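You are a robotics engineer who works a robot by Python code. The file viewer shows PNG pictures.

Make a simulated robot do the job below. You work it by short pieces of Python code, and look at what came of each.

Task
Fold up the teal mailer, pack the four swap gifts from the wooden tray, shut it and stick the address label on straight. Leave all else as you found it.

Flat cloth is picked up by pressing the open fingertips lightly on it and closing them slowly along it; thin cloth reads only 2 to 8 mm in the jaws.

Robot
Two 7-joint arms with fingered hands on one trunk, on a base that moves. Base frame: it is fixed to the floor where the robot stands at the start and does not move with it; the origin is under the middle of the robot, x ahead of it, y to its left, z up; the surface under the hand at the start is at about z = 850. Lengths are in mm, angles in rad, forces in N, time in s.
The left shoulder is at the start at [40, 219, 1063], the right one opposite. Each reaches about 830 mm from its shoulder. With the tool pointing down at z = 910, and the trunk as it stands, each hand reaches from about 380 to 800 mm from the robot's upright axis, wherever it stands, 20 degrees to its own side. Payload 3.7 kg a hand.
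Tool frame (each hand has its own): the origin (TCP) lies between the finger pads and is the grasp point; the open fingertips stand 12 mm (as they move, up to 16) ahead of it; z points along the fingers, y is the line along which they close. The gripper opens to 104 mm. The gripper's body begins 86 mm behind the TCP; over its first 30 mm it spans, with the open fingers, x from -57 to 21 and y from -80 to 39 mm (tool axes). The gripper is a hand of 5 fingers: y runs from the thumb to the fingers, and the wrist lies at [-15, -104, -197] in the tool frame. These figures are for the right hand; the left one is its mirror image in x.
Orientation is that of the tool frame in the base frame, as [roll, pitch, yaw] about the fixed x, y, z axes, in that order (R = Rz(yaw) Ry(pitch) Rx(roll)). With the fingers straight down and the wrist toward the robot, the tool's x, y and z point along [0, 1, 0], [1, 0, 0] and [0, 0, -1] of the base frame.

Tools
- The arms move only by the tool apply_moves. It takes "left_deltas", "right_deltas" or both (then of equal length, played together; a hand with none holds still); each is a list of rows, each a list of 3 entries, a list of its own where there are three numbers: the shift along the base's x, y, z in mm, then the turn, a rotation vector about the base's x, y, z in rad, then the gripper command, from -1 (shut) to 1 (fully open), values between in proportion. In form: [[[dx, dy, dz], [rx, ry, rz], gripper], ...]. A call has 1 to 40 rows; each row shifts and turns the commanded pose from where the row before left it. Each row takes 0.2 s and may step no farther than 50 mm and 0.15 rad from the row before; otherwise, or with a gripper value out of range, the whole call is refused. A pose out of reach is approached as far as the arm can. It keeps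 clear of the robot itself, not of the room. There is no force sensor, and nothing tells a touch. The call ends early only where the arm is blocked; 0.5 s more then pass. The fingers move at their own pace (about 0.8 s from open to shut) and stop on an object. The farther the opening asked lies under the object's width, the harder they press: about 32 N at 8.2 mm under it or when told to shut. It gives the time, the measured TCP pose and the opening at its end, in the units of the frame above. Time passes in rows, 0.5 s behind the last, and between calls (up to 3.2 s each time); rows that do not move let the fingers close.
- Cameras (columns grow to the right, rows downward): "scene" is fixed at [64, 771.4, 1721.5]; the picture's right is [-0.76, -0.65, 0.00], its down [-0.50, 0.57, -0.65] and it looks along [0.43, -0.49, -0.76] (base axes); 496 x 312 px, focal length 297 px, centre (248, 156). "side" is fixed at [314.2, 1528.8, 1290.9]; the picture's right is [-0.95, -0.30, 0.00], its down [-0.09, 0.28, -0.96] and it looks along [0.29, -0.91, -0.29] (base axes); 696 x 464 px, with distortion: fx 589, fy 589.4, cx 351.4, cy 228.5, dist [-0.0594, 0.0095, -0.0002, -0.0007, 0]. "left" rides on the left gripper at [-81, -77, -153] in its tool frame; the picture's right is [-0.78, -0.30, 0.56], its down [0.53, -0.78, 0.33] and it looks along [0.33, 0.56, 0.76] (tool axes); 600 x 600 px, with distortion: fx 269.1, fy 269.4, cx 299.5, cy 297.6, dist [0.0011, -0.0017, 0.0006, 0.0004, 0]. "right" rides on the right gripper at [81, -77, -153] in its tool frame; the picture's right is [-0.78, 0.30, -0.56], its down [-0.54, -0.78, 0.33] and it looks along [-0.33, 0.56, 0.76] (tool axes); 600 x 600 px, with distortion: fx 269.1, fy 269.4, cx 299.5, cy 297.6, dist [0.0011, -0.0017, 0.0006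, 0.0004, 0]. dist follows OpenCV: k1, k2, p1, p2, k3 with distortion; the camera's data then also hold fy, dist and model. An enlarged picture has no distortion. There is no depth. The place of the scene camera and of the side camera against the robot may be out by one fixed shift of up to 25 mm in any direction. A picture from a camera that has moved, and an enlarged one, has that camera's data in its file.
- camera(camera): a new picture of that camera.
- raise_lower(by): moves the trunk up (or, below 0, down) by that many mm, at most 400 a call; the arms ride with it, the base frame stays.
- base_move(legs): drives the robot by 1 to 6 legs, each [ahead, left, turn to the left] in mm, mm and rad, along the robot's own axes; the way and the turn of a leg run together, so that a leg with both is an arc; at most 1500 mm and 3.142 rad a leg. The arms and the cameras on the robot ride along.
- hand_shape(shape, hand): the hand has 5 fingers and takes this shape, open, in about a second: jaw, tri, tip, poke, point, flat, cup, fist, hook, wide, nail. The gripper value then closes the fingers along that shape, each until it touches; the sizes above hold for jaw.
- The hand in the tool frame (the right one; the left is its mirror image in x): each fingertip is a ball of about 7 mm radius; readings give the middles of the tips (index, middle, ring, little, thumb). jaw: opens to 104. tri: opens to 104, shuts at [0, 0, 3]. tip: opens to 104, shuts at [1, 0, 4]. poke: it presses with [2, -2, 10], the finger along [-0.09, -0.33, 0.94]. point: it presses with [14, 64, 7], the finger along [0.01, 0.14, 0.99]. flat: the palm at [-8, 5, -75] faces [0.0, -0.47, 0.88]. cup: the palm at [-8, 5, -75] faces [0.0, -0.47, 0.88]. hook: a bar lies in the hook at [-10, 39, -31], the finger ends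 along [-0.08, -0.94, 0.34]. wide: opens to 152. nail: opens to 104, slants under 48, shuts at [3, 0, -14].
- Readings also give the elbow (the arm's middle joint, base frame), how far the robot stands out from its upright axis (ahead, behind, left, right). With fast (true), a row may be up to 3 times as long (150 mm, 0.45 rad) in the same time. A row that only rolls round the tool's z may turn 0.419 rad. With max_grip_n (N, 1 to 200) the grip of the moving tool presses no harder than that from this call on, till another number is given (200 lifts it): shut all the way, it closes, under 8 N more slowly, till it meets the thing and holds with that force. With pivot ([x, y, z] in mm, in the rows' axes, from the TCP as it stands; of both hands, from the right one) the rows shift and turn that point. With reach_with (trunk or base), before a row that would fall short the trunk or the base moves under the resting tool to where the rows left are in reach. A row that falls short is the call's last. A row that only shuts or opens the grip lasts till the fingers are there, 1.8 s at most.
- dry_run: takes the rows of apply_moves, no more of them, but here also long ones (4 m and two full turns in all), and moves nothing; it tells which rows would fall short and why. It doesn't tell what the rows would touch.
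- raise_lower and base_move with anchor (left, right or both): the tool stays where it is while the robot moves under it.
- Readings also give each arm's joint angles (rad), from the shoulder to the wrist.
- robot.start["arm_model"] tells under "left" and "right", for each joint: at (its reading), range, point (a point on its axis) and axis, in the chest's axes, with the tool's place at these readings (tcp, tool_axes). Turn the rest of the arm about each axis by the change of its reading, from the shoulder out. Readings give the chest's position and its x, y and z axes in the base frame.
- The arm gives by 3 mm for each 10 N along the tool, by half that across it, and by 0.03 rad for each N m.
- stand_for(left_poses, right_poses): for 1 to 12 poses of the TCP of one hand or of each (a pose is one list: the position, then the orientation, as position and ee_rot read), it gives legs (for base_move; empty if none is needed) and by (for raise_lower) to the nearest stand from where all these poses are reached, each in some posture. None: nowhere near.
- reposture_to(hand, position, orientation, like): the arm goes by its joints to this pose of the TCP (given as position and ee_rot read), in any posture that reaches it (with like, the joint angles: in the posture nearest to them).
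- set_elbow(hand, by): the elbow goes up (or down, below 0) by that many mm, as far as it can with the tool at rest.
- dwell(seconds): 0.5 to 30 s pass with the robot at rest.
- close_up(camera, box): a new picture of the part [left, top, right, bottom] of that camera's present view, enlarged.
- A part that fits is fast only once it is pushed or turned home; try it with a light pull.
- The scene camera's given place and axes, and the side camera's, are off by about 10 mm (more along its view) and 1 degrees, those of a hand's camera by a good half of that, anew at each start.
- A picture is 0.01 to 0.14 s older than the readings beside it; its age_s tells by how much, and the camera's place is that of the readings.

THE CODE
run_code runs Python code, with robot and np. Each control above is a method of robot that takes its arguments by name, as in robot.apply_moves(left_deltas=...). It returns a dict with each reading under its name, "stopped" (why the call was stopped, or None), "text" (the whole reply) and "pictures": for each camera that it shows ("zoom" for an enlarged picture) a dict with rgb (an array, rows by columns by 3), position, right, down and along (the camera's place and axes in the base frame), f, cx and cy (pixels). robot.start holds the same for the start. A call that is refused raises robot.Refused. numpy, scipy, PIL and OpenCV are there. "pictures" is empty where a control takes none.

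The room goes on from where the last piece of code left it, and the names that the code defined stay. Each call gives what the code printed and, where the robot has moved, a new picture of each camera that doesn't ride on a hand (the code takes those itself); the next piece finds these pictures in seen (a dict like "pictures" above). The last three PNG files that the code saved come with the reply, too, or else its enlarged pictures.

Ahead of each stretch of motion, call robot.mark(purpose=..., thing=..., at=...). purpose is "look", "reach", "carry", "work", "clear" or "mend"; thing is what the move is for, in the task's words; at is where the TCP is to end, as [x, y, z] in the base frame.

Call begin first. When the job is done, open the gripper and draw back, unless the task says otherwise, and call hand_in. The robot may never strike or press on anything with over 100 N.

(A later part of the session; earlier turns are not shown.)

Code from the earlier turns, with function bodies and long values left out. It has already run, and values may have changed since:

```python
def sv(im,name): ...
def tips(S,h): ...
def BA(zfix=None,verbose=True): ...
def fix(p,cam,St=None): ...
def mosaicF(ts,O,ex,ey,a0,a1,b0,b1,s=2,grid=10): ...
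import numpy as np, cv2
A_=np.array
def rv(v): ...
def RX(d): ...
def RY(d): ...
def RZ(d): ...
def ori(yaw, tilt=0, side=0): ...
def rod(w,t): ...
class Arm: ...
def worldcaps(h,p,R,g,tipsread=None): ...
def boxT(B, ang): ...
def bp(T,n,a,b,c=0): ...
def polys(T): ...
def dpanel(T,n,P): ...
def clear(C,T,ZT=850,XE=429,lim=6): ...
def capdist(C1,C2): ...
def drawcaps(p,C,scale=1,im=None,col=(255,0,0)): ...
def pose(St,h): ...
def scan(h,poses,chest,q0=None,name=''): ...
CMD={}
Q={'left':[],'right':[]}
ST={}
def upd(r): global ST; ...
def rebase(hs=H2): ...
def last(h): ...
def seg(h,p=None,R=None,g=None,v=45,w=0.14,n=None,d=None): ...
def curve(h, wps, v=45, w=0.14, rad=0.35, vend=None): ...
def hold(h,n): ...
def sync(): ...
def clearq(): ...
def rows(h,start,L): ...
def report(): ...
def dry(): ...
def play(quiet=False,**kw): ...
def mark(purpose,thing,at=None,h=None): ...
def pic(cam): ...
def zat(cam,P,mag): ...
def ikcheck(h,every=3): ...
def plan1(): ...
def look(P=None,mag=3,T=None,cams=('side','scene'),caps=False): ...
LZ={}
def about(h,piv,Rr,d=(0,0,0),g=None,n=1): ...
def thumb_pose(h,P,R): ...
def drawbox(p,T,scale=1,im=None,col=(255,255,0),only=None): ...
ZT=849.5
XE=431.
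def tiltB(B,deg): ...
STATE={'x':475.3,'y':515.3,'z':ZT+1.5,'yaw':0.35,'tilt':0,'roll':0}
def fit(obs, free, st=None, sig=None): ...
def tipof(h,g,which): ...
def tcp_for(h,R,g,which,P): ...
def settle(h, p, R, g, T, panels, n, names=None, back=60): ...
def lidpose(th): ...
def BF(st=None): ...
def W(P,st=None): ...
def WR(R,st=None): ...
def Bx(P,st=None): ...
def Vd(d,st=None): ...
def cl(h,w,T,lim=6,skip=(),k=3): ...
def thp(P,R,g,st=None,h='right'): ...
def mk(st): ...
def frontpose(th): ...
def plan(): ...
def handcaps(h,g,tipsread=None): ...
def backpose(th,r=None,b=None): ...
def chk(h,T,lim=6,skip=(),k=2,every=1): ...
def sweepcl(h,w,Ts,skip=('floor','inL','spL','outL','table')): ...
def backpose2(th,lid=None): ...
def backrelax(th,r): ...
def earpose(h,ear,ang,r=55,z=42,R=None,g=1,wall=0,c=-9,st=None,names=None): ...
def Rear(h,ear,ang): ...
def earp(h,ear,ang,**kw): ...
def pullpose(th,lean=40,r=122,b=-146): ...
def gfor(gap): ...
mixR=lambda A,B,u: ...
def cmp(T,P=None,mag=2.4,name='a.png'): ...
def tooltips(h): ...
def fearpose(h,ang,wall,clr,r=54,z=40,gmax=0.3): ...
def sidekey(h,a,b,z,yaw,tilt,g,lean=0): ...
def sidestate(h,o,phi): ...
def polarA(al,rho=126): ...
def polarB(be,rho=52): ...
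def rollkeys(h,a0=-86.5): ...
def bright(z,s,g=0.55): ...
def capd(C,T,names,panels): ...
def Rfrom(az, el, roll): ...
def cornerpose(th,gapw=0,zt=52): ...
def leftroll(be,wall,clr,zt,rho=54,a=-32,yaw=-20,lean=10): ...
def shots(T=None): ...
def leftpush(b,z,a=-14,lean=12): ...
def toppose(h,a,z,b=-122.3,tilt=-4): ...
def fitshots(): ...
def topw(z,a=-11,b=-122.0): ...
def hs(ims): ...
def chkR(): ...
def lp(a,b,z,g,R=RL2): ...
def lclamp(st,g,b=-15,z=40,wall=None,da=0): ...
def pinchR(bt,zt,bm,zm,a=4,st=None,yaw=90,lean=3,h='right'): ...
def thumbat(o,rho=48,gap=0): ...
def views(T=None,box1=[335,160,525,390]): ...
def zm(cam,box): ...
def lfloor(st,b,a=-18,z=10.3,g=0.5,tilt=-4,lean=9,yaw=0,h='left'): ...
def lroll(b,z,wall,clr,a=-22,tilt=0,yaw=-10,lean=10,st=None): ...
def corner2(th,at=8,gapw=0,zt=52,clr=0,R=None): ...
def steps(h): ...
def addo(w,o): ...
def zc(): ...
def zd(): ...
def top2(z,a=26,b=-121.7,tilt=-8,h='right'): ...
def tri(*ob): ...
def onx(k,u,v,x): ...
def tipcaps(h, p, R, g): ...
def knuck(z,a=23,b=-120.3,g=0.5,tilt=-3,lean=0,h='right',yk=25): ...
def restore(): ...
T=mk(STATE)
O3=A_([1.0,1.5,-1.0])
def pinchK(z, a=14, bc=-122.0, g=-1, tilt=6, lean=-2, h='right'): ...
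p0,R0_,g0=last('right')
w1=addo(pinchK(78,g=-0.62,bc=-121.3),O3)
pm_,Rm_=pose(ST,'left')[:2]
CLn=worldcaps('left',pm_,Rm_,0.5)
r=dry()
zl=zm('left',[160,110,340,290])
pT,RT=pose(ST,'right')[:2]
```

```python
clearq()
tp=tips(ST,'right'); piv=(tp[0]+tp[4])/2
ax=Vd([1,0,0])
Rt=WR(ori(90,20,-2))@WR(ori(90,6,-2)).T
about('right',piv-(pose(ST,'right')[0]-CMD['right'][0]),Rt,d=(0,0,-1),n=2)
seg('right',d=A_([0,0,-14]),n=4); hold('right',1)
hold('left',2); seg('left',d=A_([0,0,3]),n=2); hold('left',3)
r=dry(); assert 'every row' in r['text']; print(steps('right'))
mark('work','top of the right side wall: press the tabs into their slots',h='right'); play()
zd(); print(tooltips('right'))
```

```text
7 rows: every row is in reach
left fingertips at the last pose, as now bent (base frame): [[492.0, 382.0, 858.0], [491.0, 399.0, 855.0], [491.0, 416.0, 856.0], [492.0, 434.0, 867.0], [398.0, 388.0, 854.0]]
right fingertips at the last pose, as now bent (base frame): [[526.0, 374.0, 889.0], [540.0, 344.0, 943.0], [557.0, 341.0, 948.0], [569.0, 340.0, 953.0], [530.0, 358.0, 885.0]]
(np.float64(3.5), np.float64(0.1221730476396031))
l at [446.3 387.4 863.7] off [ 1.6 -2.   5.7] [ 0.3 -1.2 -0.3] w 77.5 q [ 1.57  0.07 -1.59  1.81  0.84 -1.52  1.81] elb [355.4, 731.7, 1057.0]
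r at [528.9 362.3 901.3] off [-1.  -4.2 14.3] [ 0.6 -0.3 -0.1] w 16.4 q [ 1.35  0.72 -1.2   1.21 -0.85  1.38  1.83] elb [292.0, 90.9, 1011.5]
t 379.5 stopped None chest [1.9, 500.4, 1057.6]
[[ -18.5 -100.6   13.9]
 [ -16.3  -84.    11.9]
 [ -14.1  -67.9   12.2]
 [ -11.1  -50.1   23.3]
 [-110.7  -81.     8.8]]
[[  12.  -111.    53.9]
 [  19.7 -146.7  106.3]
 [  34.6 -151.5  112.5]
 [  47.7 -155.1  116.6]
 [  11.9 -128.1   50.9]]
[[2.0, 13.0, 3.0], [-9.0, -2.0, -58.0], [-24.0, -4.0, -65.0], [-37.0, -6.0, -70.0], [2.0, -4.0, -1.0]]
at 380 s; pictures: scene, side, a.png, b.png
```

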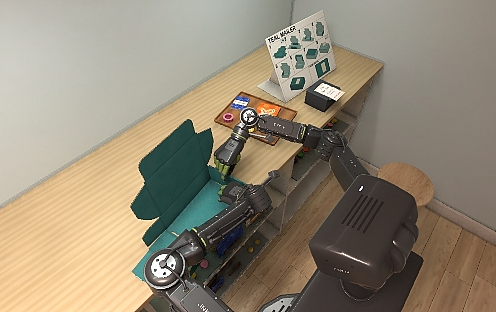

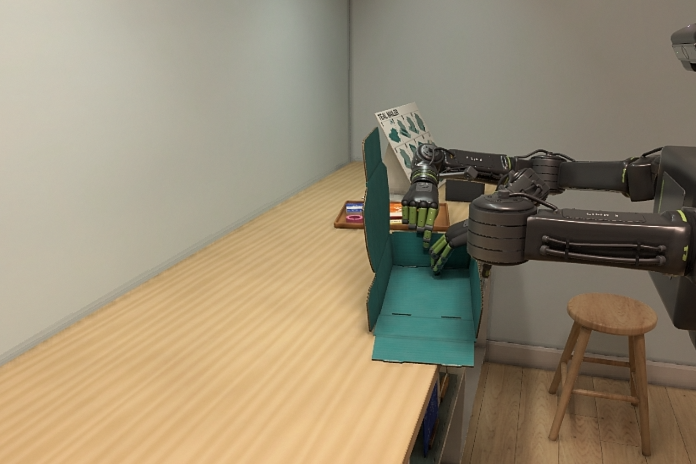

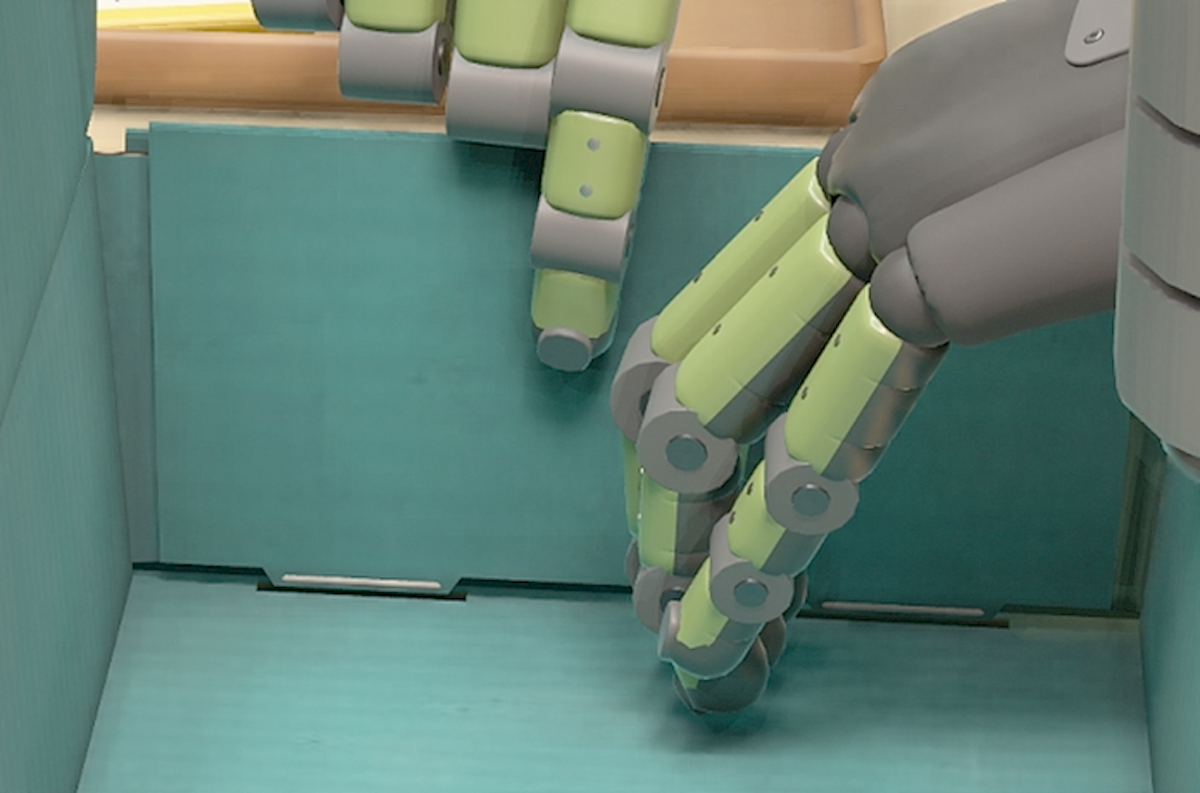

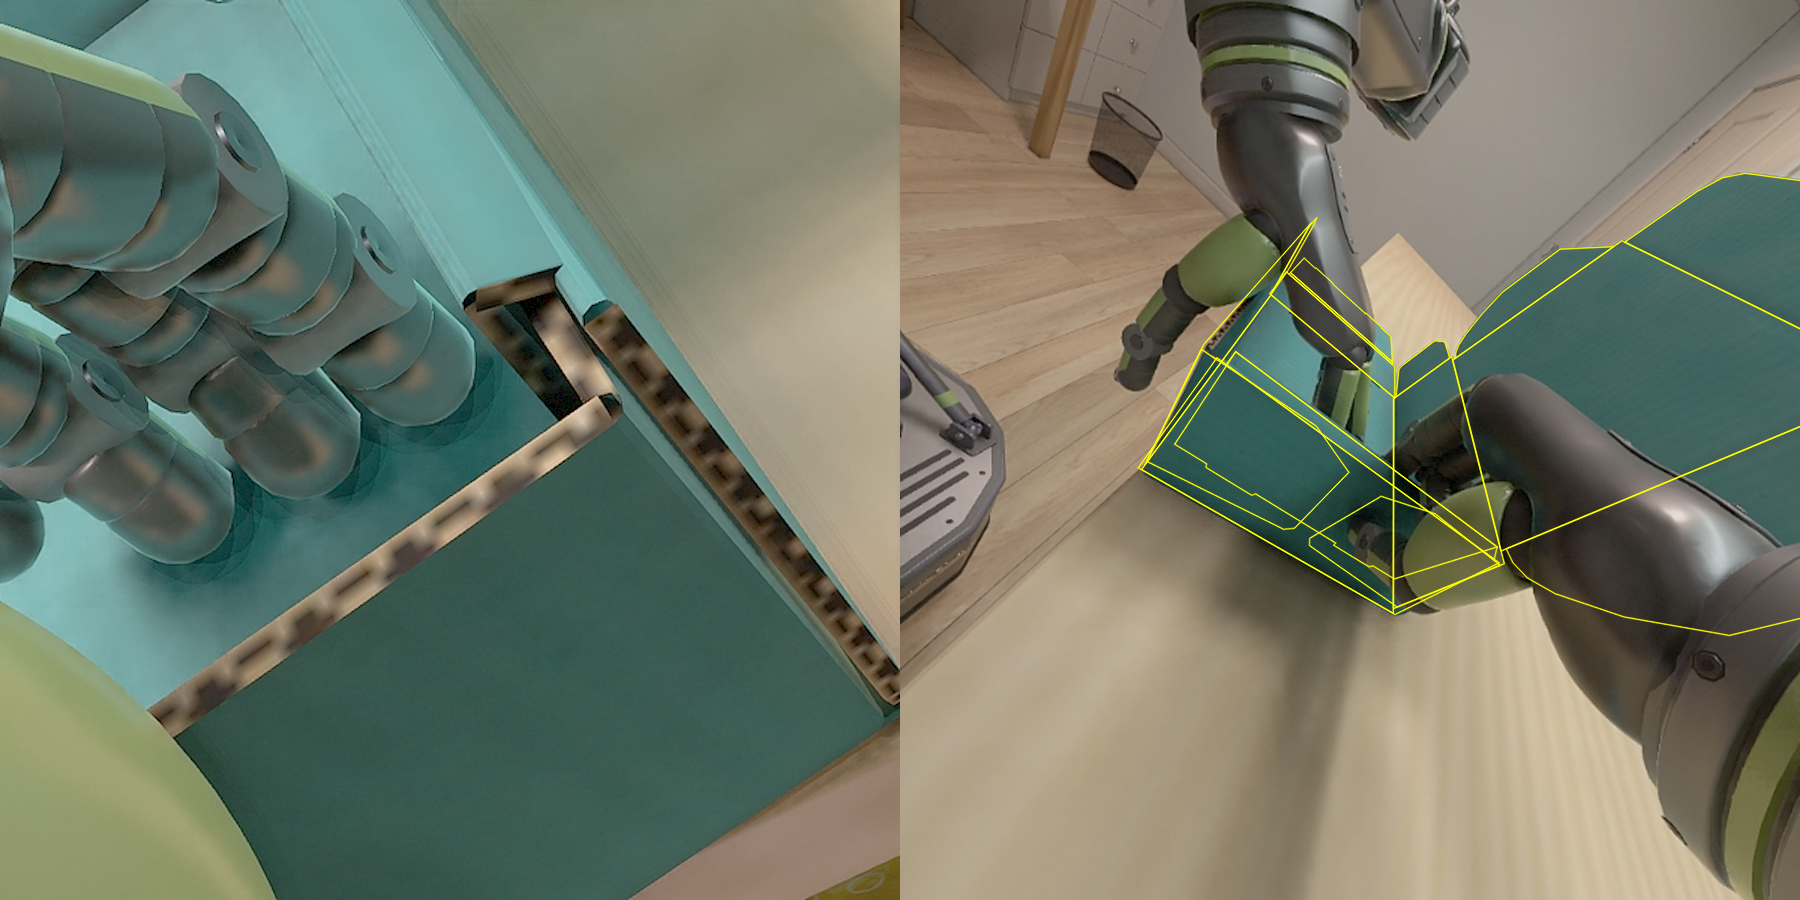

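```python
clearq()
seg('right',d=Vd([0,0.5,-8]),n=3); hold('right',1)
mark('work','top of the right side wall: press the tabs into their slots',h='right'); play(max_grip_n=15)
zd(); print(tooltips('right'))
zl=zm('left',[160,110,340,290]); LZ['l2']=(zl,1.4); sv(bright(zl,1.4,0.45),'c.png')
```

```text
l at [446.2 386.8 865.8] off [ 1.5 -2.6  7.8] [ 0.3 -1.3 -0.3] w 77.6 q [ 1.57  0.07 -1.59  1.81  0.84 -1.52  1.81] elb [355.4, 731.7, 1057.0]
r at [530.6 361.5 900.8] off [ 0.7 -5.5 21.8] [ 1.  -0.6  0.1] w 18.9 q [ 1.35  0.72 -1.2   1.21 -0.85  1.37  1.82] elb [291.8, 92.3, 1013.4]
t 380.8 stopped None chest [1.4, 501.5, 1057.7]
[[ -18.7 -101.1   16.1]
 [ -16.9  -85.    13.8]
 [ -14.3  -68.4   14.4]
 [ -11.3  -50.7   25.5]
 [-110.9  -81.6   10.8]]
[[  13.6 -112.5   54.1]
 [  21.6 -148.1  104.7]
 [  35.8 -152.9  112. ]
 [  48.9 -156.5  116.1]
 [  13.7 -130.5   51.8]]
[[1.0, 13.0, 2.0], [-9.0, -2.0, -58.0], [-24.0, -4.0, -65.0], [-37.0, -6.0, -70.0], [1.0, -4.0, -2.0]]
at 381 s; pictures: scene, side, a.png, b.png, c.png
```

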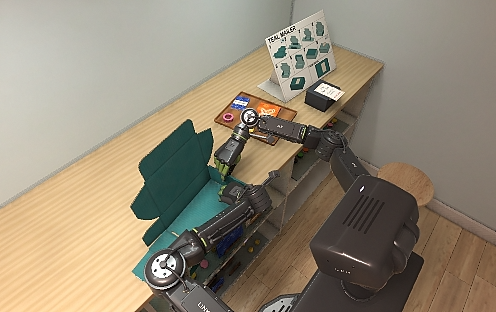

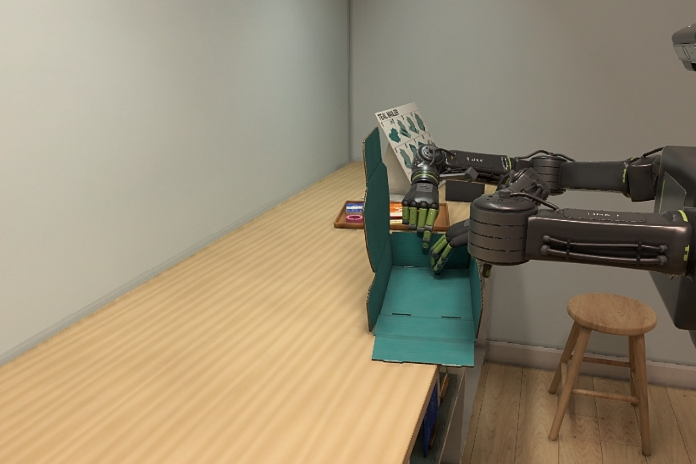

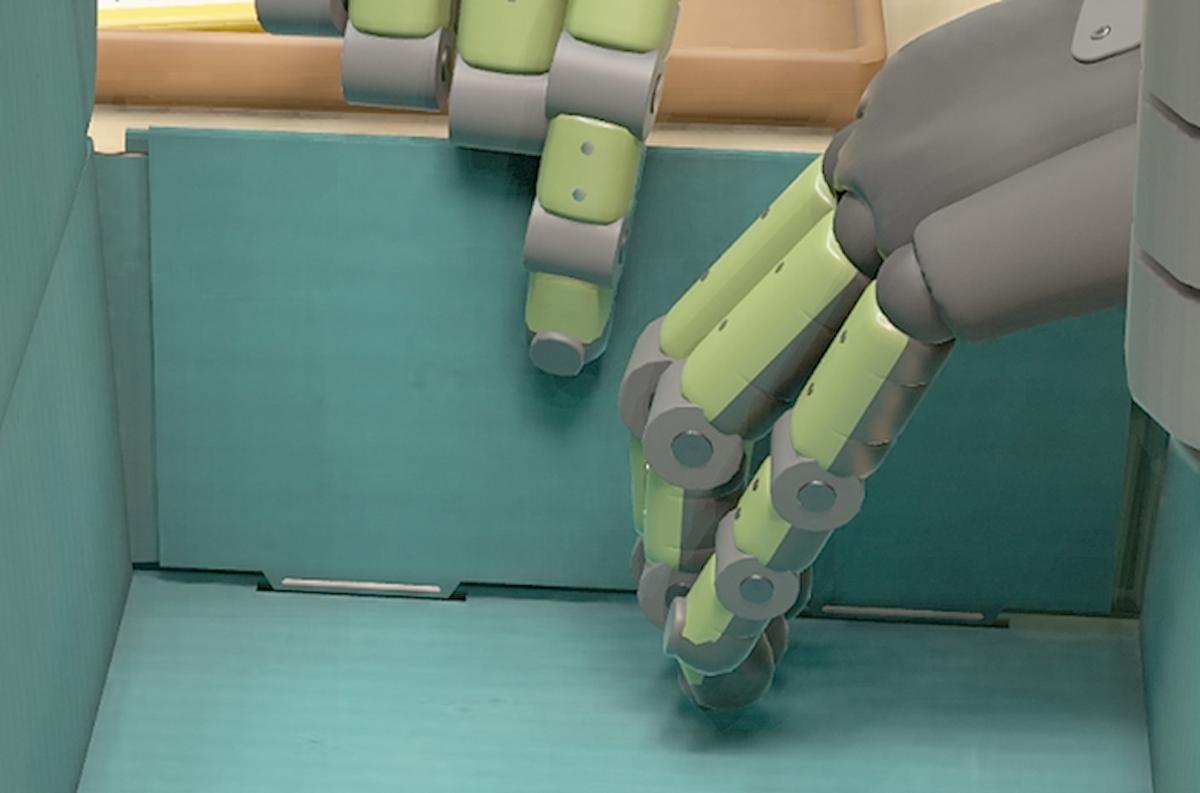

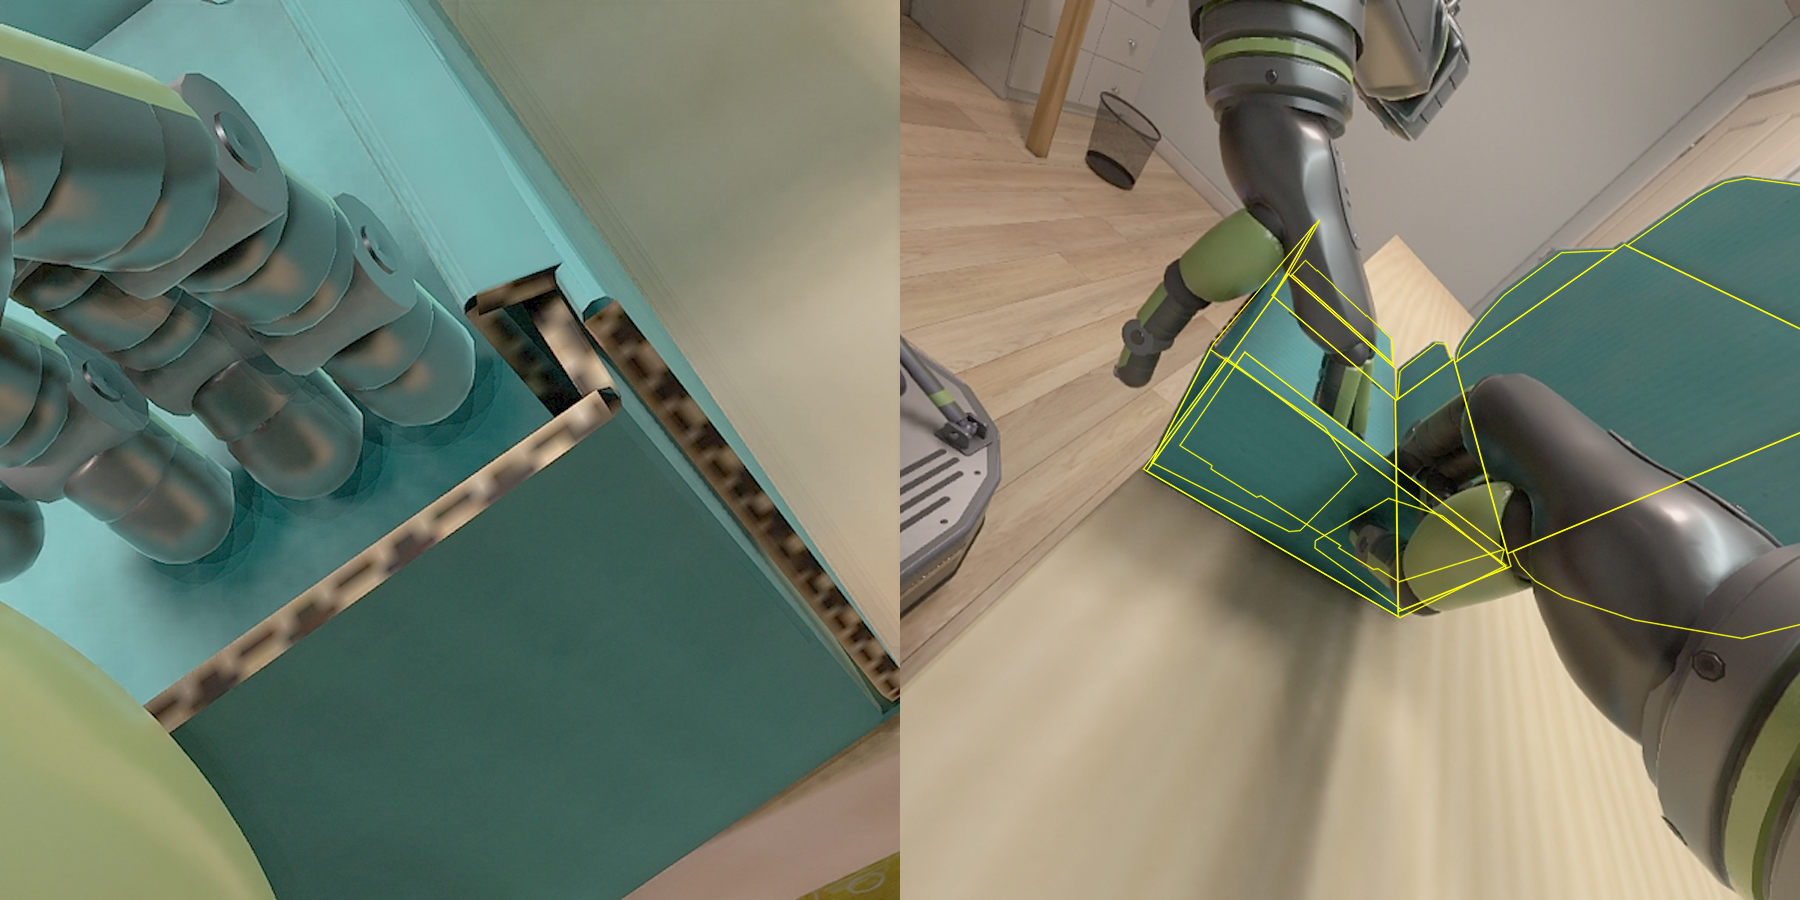

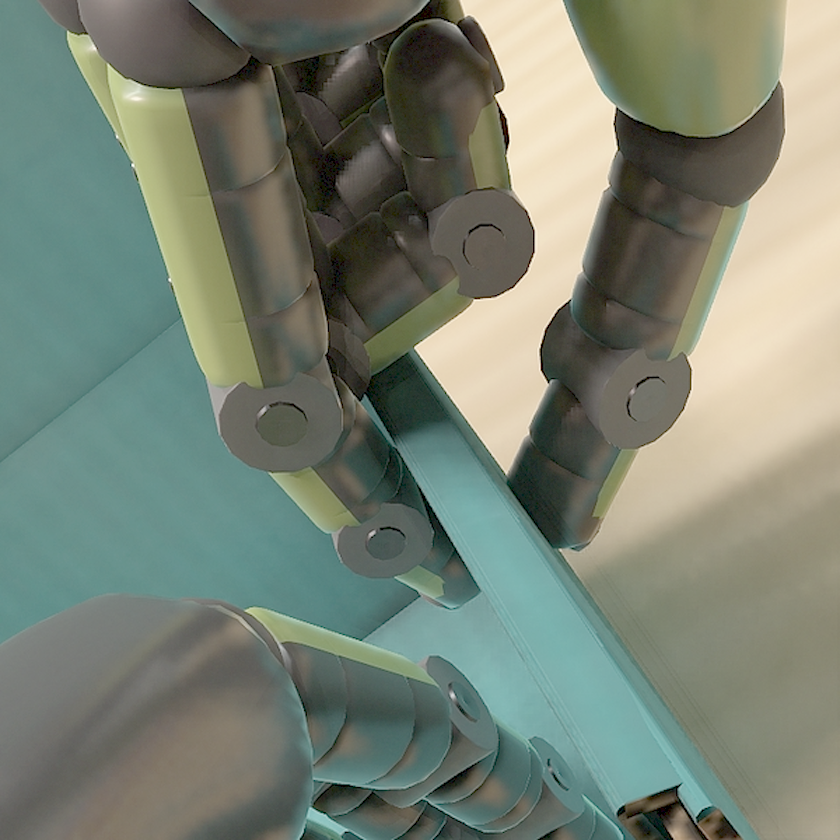

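```python
clearq()
w0=lroll(-101.5,17,84,3,a=-19,tilt=2,yaw=-6); w1=lroll(-103,25,85,0,a=-19,tilt=3,yaw=-6); w2=lroll(-104,27,89,0,a=-19,tilt=3,yaw=-6)
OL=A_([-1,2.4,-1])
for w in (w0,w1,w2): seg('left',*addo(w,OL),n=1); print(round(w[2],2),cl('left',w,mk(dict(STATE,spR=68,inR=112)),k=4),capdist(worldcaps('left',*w),tipcaps('right',*pose(ST,'right')[:2],-0.9)))
hold('left',1); r=dry(); assert 'every row' in r['text']; print(steps('left'))
mark('work','front wall: push upright',h='left'); play()
clearq(); seg('right',d=Vd([0,0,-6.5]),n=3); hold('right',1)
mark('work','top of the right side wall: press the tabs into their slots',h='right'); play(max_grip_n=12)
zd()
```

```text
0.47 [(2.7, 'thumbB', 'front'), (2.8, 'middle', 'floor'), (3.9, 'ring', 'floor'), (5.8, 'middle', 'table')] (np.float64(21.5), 'indexP', 'index')
0.15 [(-0.7, 'thumbB', 'front'), (-0.5, 'thumb', 'front'), (1.1, 'thumbD', 'front')] (np.float64(15.9), 'indexP', 'index')
0.12 [(-2.2, 'thumb', 'front'), (0.1, 'thumbD', 'front'), (0.5, 'thumbB', 'front')] (np.float64(15.2), 'indexP', 'index')
4 rows: every row is in reach
left fingertips at the last pose, as now bent (base frame): [[503.0, 380.0, 876.0], [503.0, 396.0, 873.0], [502.0, 413.0, 875.0], [502.0, 431.0, 886.0], [409.0, 381.0, 871.0]]
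(np.float64(11.59695254305064), np.float64(0.03753767627039233))
l at [455.1 385.5 875.3] off [-1.2  0.5 -0.7] [ 0.4 -0.1  0.1] w 58.1 q [ 1.58  0.05 -1.57  1.76  0.87 -1.54  1.81] elb [355.1, 721.6, 1062.0]
r at [530.7 361.9 900.6] off [ 0.8 -5.1 21.6] [ 1.  -0.6  0.1] w 19.0 q [ 1.35  0.73 -1.2   1.21 -0.85  1.37  1.82] elb [290.7, 90.3, 1009.4]
t 382.8 stopped None chest [1.8, 501.6, 1057.6]
l at [454.7 385.3 876.8] off [-1.6  0.3  0.8] [ 0.4 -0.1  0.1] w 58.1 q [ 1.58  0.05 -1.57  1.76  0.87 -1.54  1.81] elb [356.8, 723.0, 1061.3]
r at [530.2 362.7 897.9] off [ 0.3 -4.3 25.4] [ 1.5 -1.   0.2] w 19.5 q [ 1.34  0.72 -1.2   1.2  -0.85  1.36  1.81] elb [291.2, 92.4, 1010.2]
t 383.9 stopped None chest [-1.1, 500.9, 1058.9]
[[ -21.2 -101.6   26.5]
 [ -19.   -84.5   24.1]
 [ -17.2  -67.1   25.1]
 [ -13.2  -51.9   33.8]
 [ -93.7  -87.8   22.7]]
[[  13.4 -111.3   51.3]
 [  20.9 -147.6  103.3]
 [  35.2 -152.   109.1]
 [  48.2 -155.6  113.3]
 [  14.8 -129.9   47.1]]
at 384 s; pictures: scene, side, a.png, b.png
```

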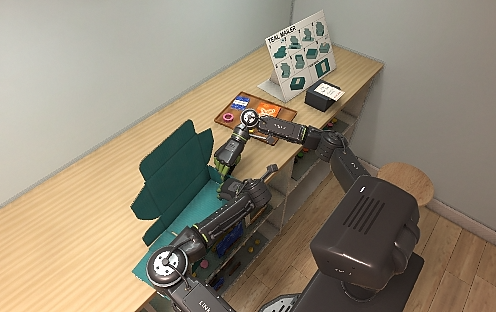

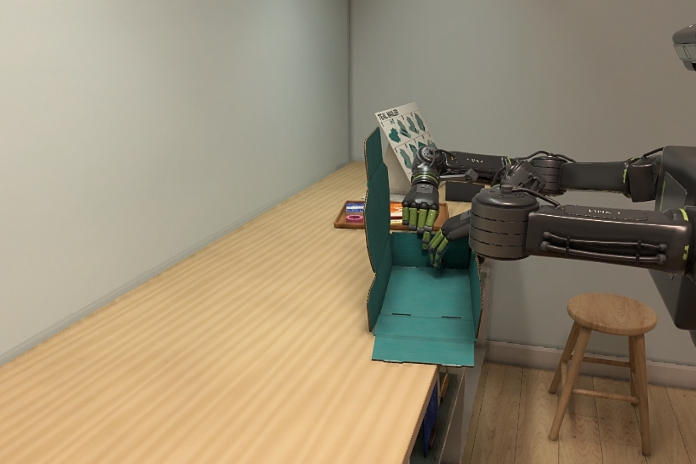

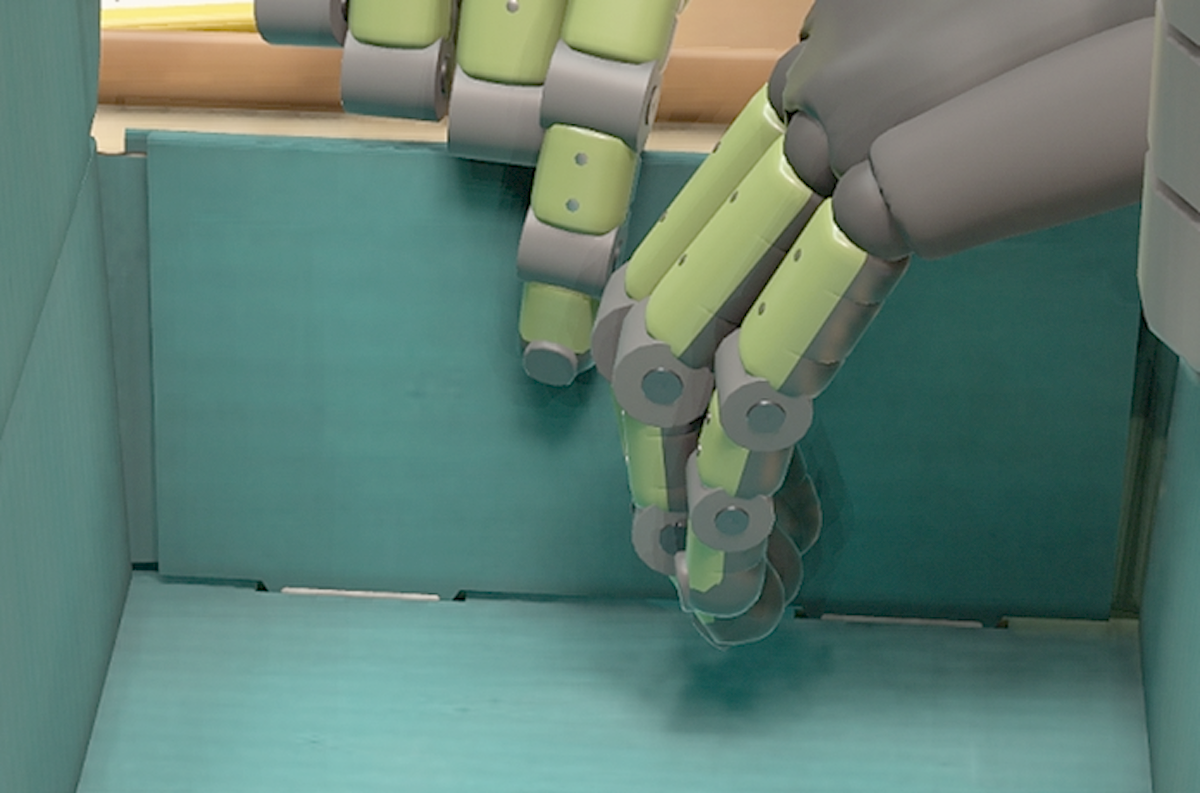

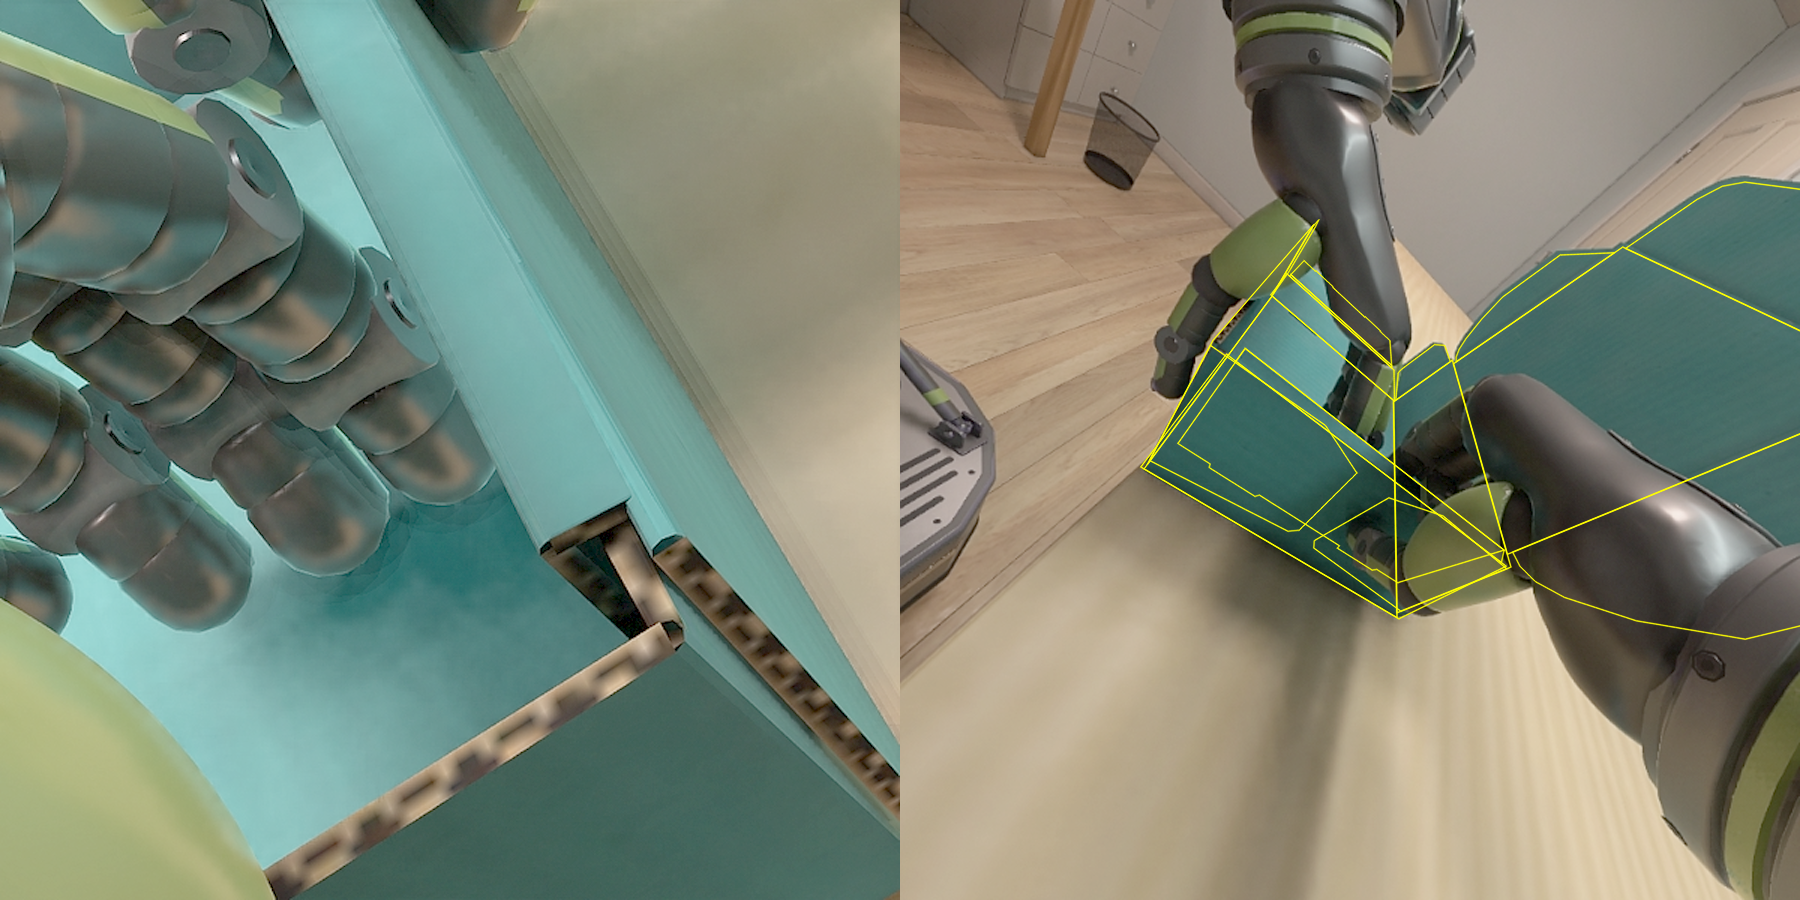

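```python
import inspect
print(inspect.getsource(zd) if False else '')
z=zm('side',[398,256,428,278])
print(z['rgb'].shape)
sv(bright(z,1.0,1.0) if False else z['rgb'],'a1.png')
print(STATE)
print(CMD)
```

```text
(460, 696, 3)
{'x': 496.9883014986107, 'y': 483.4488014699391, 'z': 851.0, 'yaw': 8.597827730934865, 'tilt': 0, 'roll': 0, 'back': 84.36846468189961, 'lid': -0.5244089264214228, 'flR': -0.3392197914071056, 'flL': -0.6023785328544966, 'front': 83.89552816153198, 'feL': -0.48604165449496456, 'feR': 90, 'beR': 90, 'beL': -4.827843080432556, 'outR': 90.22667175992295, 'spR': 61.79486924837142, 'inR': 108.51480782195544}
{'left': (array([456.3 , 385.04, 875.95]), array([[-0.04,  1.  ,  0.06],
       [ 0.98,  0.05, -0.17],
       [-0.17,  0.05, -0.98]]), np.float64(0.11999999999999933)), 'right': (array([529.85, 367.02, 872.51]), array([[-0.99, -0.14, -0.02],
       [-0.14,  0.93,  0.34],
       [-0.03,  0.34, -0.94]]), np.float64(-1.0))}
at 384 s; pictures: a1.png
```

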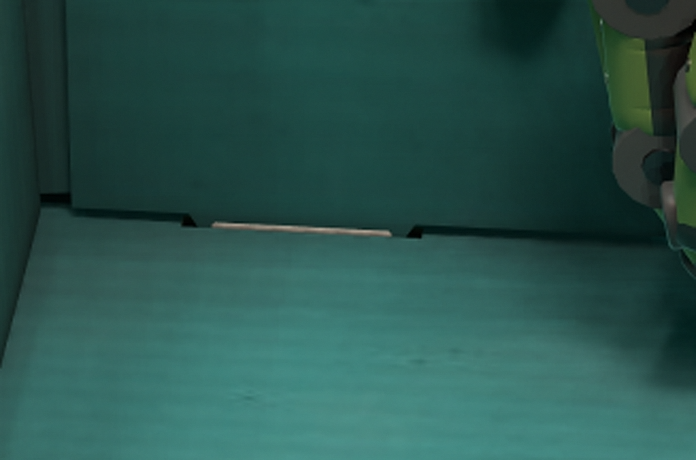

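```python
z=zm('side',[380,200,500,300]); sv(z['rgb'],'a1.png')
z2=zm('side',[418,258,452,280]); 
z3=zm('scene',[150,100,300,200])
sv(hs([z2['rgb'],z3['rgb']]),'a2.png')
l=pic('left'); r=pic('right')
sv(hs([l['rgb'],r['rgb']]),'a3.png')
```

```text
at 384 s; pictures: a1.png, a2.png, a3.png
```

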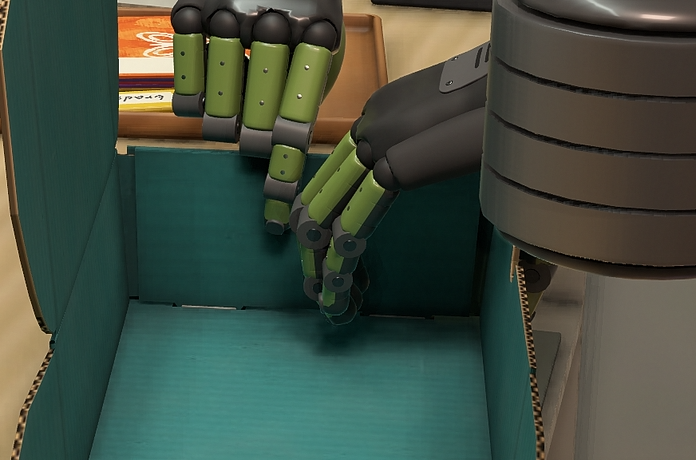

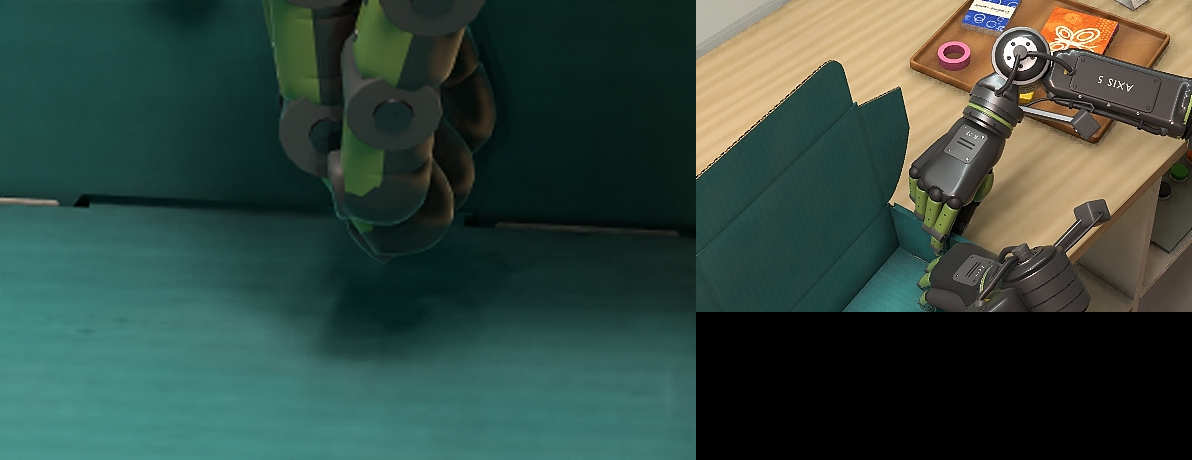

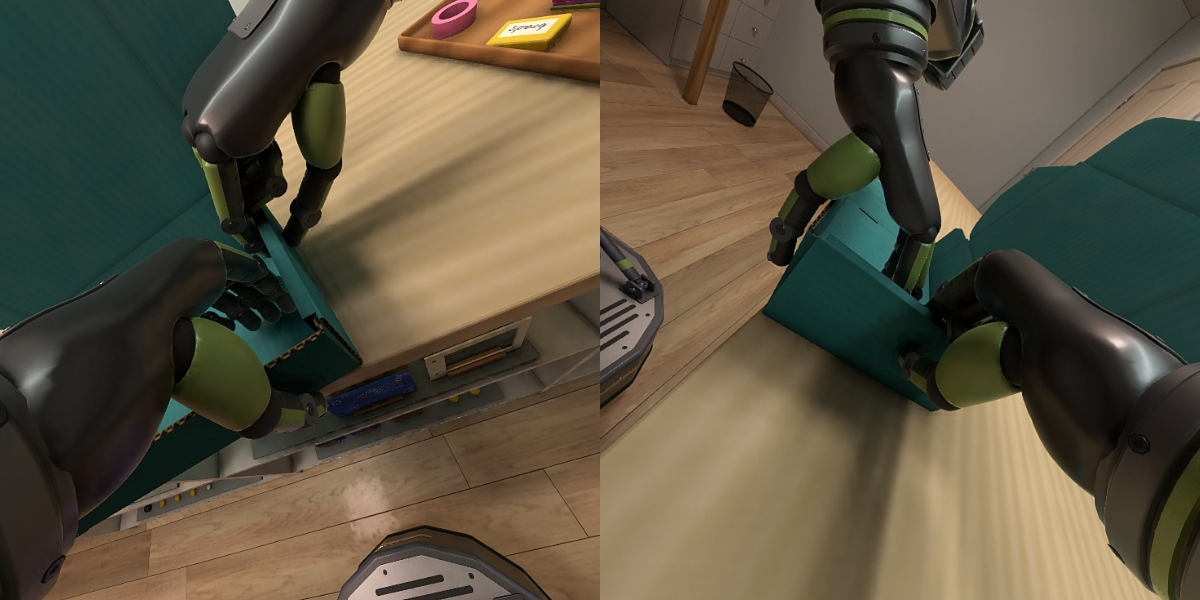

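```python
B0=zm('side',[402,260,420,272])['rgb'].copy(); F0=zm('side',[436,262,454,274])['rgb'].copy()
clearq()
p,R,g=CMD['right']
seg('right',p+np.array([0,0,20.]),R,g,n=4)
hold('right',1)
print(steps('right'))
mark('work','mailer: ease the press on the right side wall',h='right')
r=play()
B1=zm('side',[402,260,420,272])['rgb'].copy(); F1=zm('side',[436,262,454,274])['rgb'].copy()
sv(np.vstack([hs([B0,F0]),hs([B1,F1])]),'a1.png')
print(r['text'][:900] if r else r)
```

```text
(np.float64(5.0), np.float64(0.0))
l at [457.2 385.3 873.8] off [ 0.9  0.3 -2.2] [ 0.4 -0.1  0.1] w 57.7 q [ 1.58  0.05 -1.57  1.76  0.87 -1.55  1.81] elb [356.7, 721.8, 1065.4]
r at [531.1 364.6 899.6] off [ 1.2 -2.4  7.1] [ 0.4 -0.1  0.3] w 18.6 q [ 1.35  0.72 -1.21  1.21 -0.86  1.37  1.84] elb [292.1, 92.7, 1013.8]
t 385.2 stopped None chest [3.5, 502.6, 1059.1]
time_s: 385.2
left_position: [457.2, 385.3, 873.8]
left_ee_rot: [3.087, 0.168, 1.608]
left_gripper_width: 57.7
left_shape: jaw
left_fingertips: [[-6.6, 36.1, 3.9], [10.8, 36.4, 3.4], [27.9, 36.5, -0.5], [41.8, 39.3, -11.5], [-0.2, -36.2, 3.7]]
left_joint angles: [1.583, 0.047, -1.573, 1.756, 0.867, -1.546, 1.806]
left_elbow: [356.7, 721.8, 1065.4]
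right_position: [531.1, 364.6, 899.6]
right_ee_rot: [2.786, 0.035, -2.999]
right_gripper_width: 18.6
right_shape: tip
right_fingertips: [[1.4, 13.2, 2.0], [-9.3, -1.8, -59.2], [-23.9, -3.9, -65.4], [-37.2, -5.9, -69.9], [1.3, -7.5, -0.8]]
right_joint angles: [1.353, 0.721, -1.206, 1.21, -0.857, 1.372, 1.836]
right_elbow: [292.1, 92.7, 1013.8]
right joints allow a turn about the tool's z of: [0.873, -4.887]
trunk travel left (down, up): [-300.0, 171.0]
robot x, y, heading: [1.3, 505.0, 0.01]
stands out: [608.0, 401.0, 277.0, 489.0]
chest positio
at 385 s; pictures: scene, side, a1.png
```

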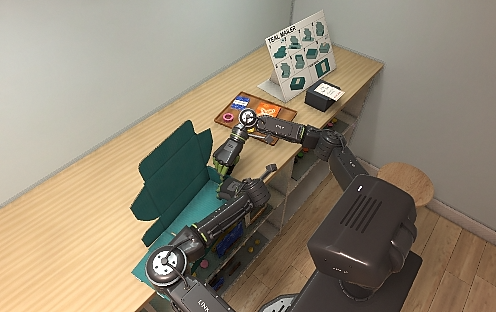

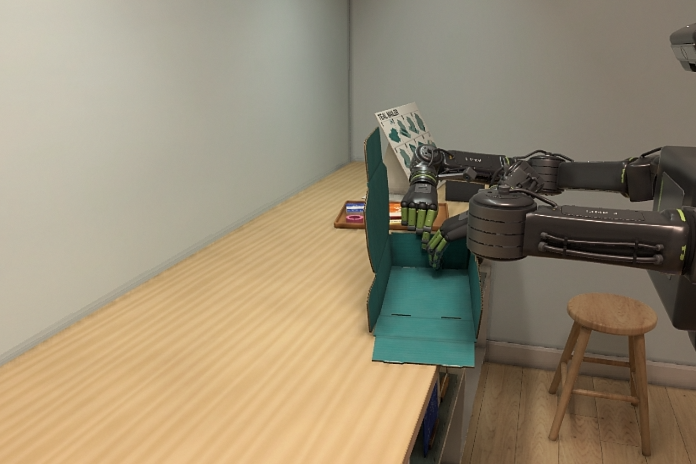

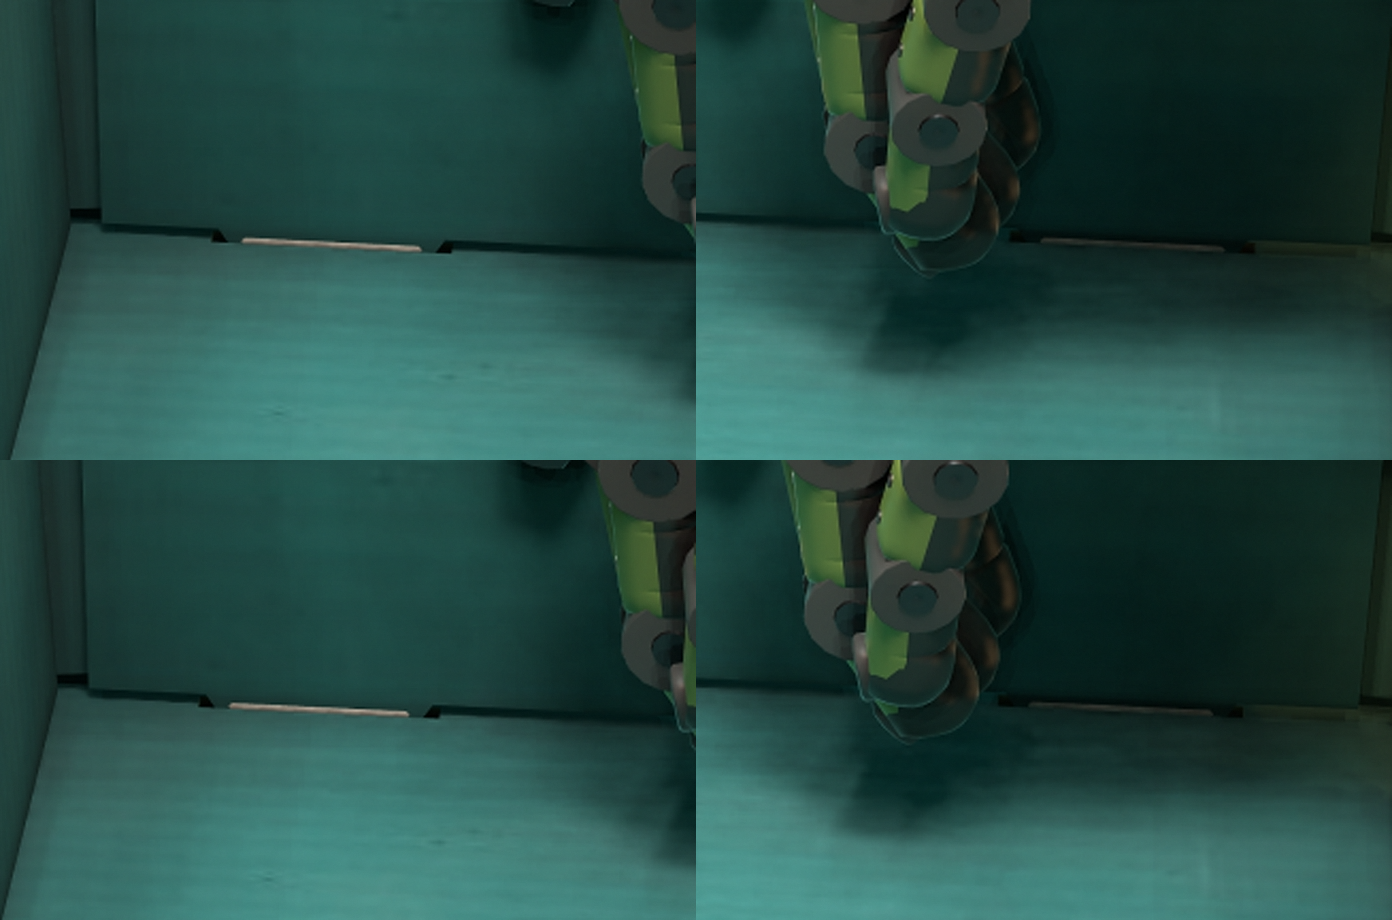

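```python
clearq()
p,R,g=CMD['right']
seg('right',p+np.array([1.0,-2.0,7.]),R,g,n=2)
seg('right',p+np.array([1.0,-2.0,10.]),R,-0.35,n=3)
hold('right',1)
print(steps('right'))
mark('clear','mailer: let go of the right side wall',h='right')
r=play()
B2=zm('side',[402,260,420,272])['rgb'].copy(); F2=zm('side',[436,262,454,274])['rgb'].copy()
sv(np.vstack([hs([B1,F1]),hs([B2,F2])]),'a1.png')
z=zm('side',[380,200,500,300]); sv(z['rgb'],'a2.png')
```

```text
(np.float64(3.6742346141747673), np.float64(0.0))
l at [457.7 385.1 873.3] off [ 1.4  0.1 -2.7] [0.4 0.  0.1] w 57.0 q [ 1.58  0.04 -1.57  1.76  0.87 -1.55  1.81] elb [356.7, 721.8, 1065.4]
r at [531.6 364.2 902.7] off [ 0.7 -0.8  0.2] [0.  0.2 0.2] w 30.9 q [ 1.36  0.72 -1.21  1.21 -0.86  1.38  1.85] elb [292.5, 92.8, 1015.2]
t 386.9 stopped None chest [4.0, 500.7, 1058.4]
at 387 s; pictures: scene, side, a1.png, a2.png
```

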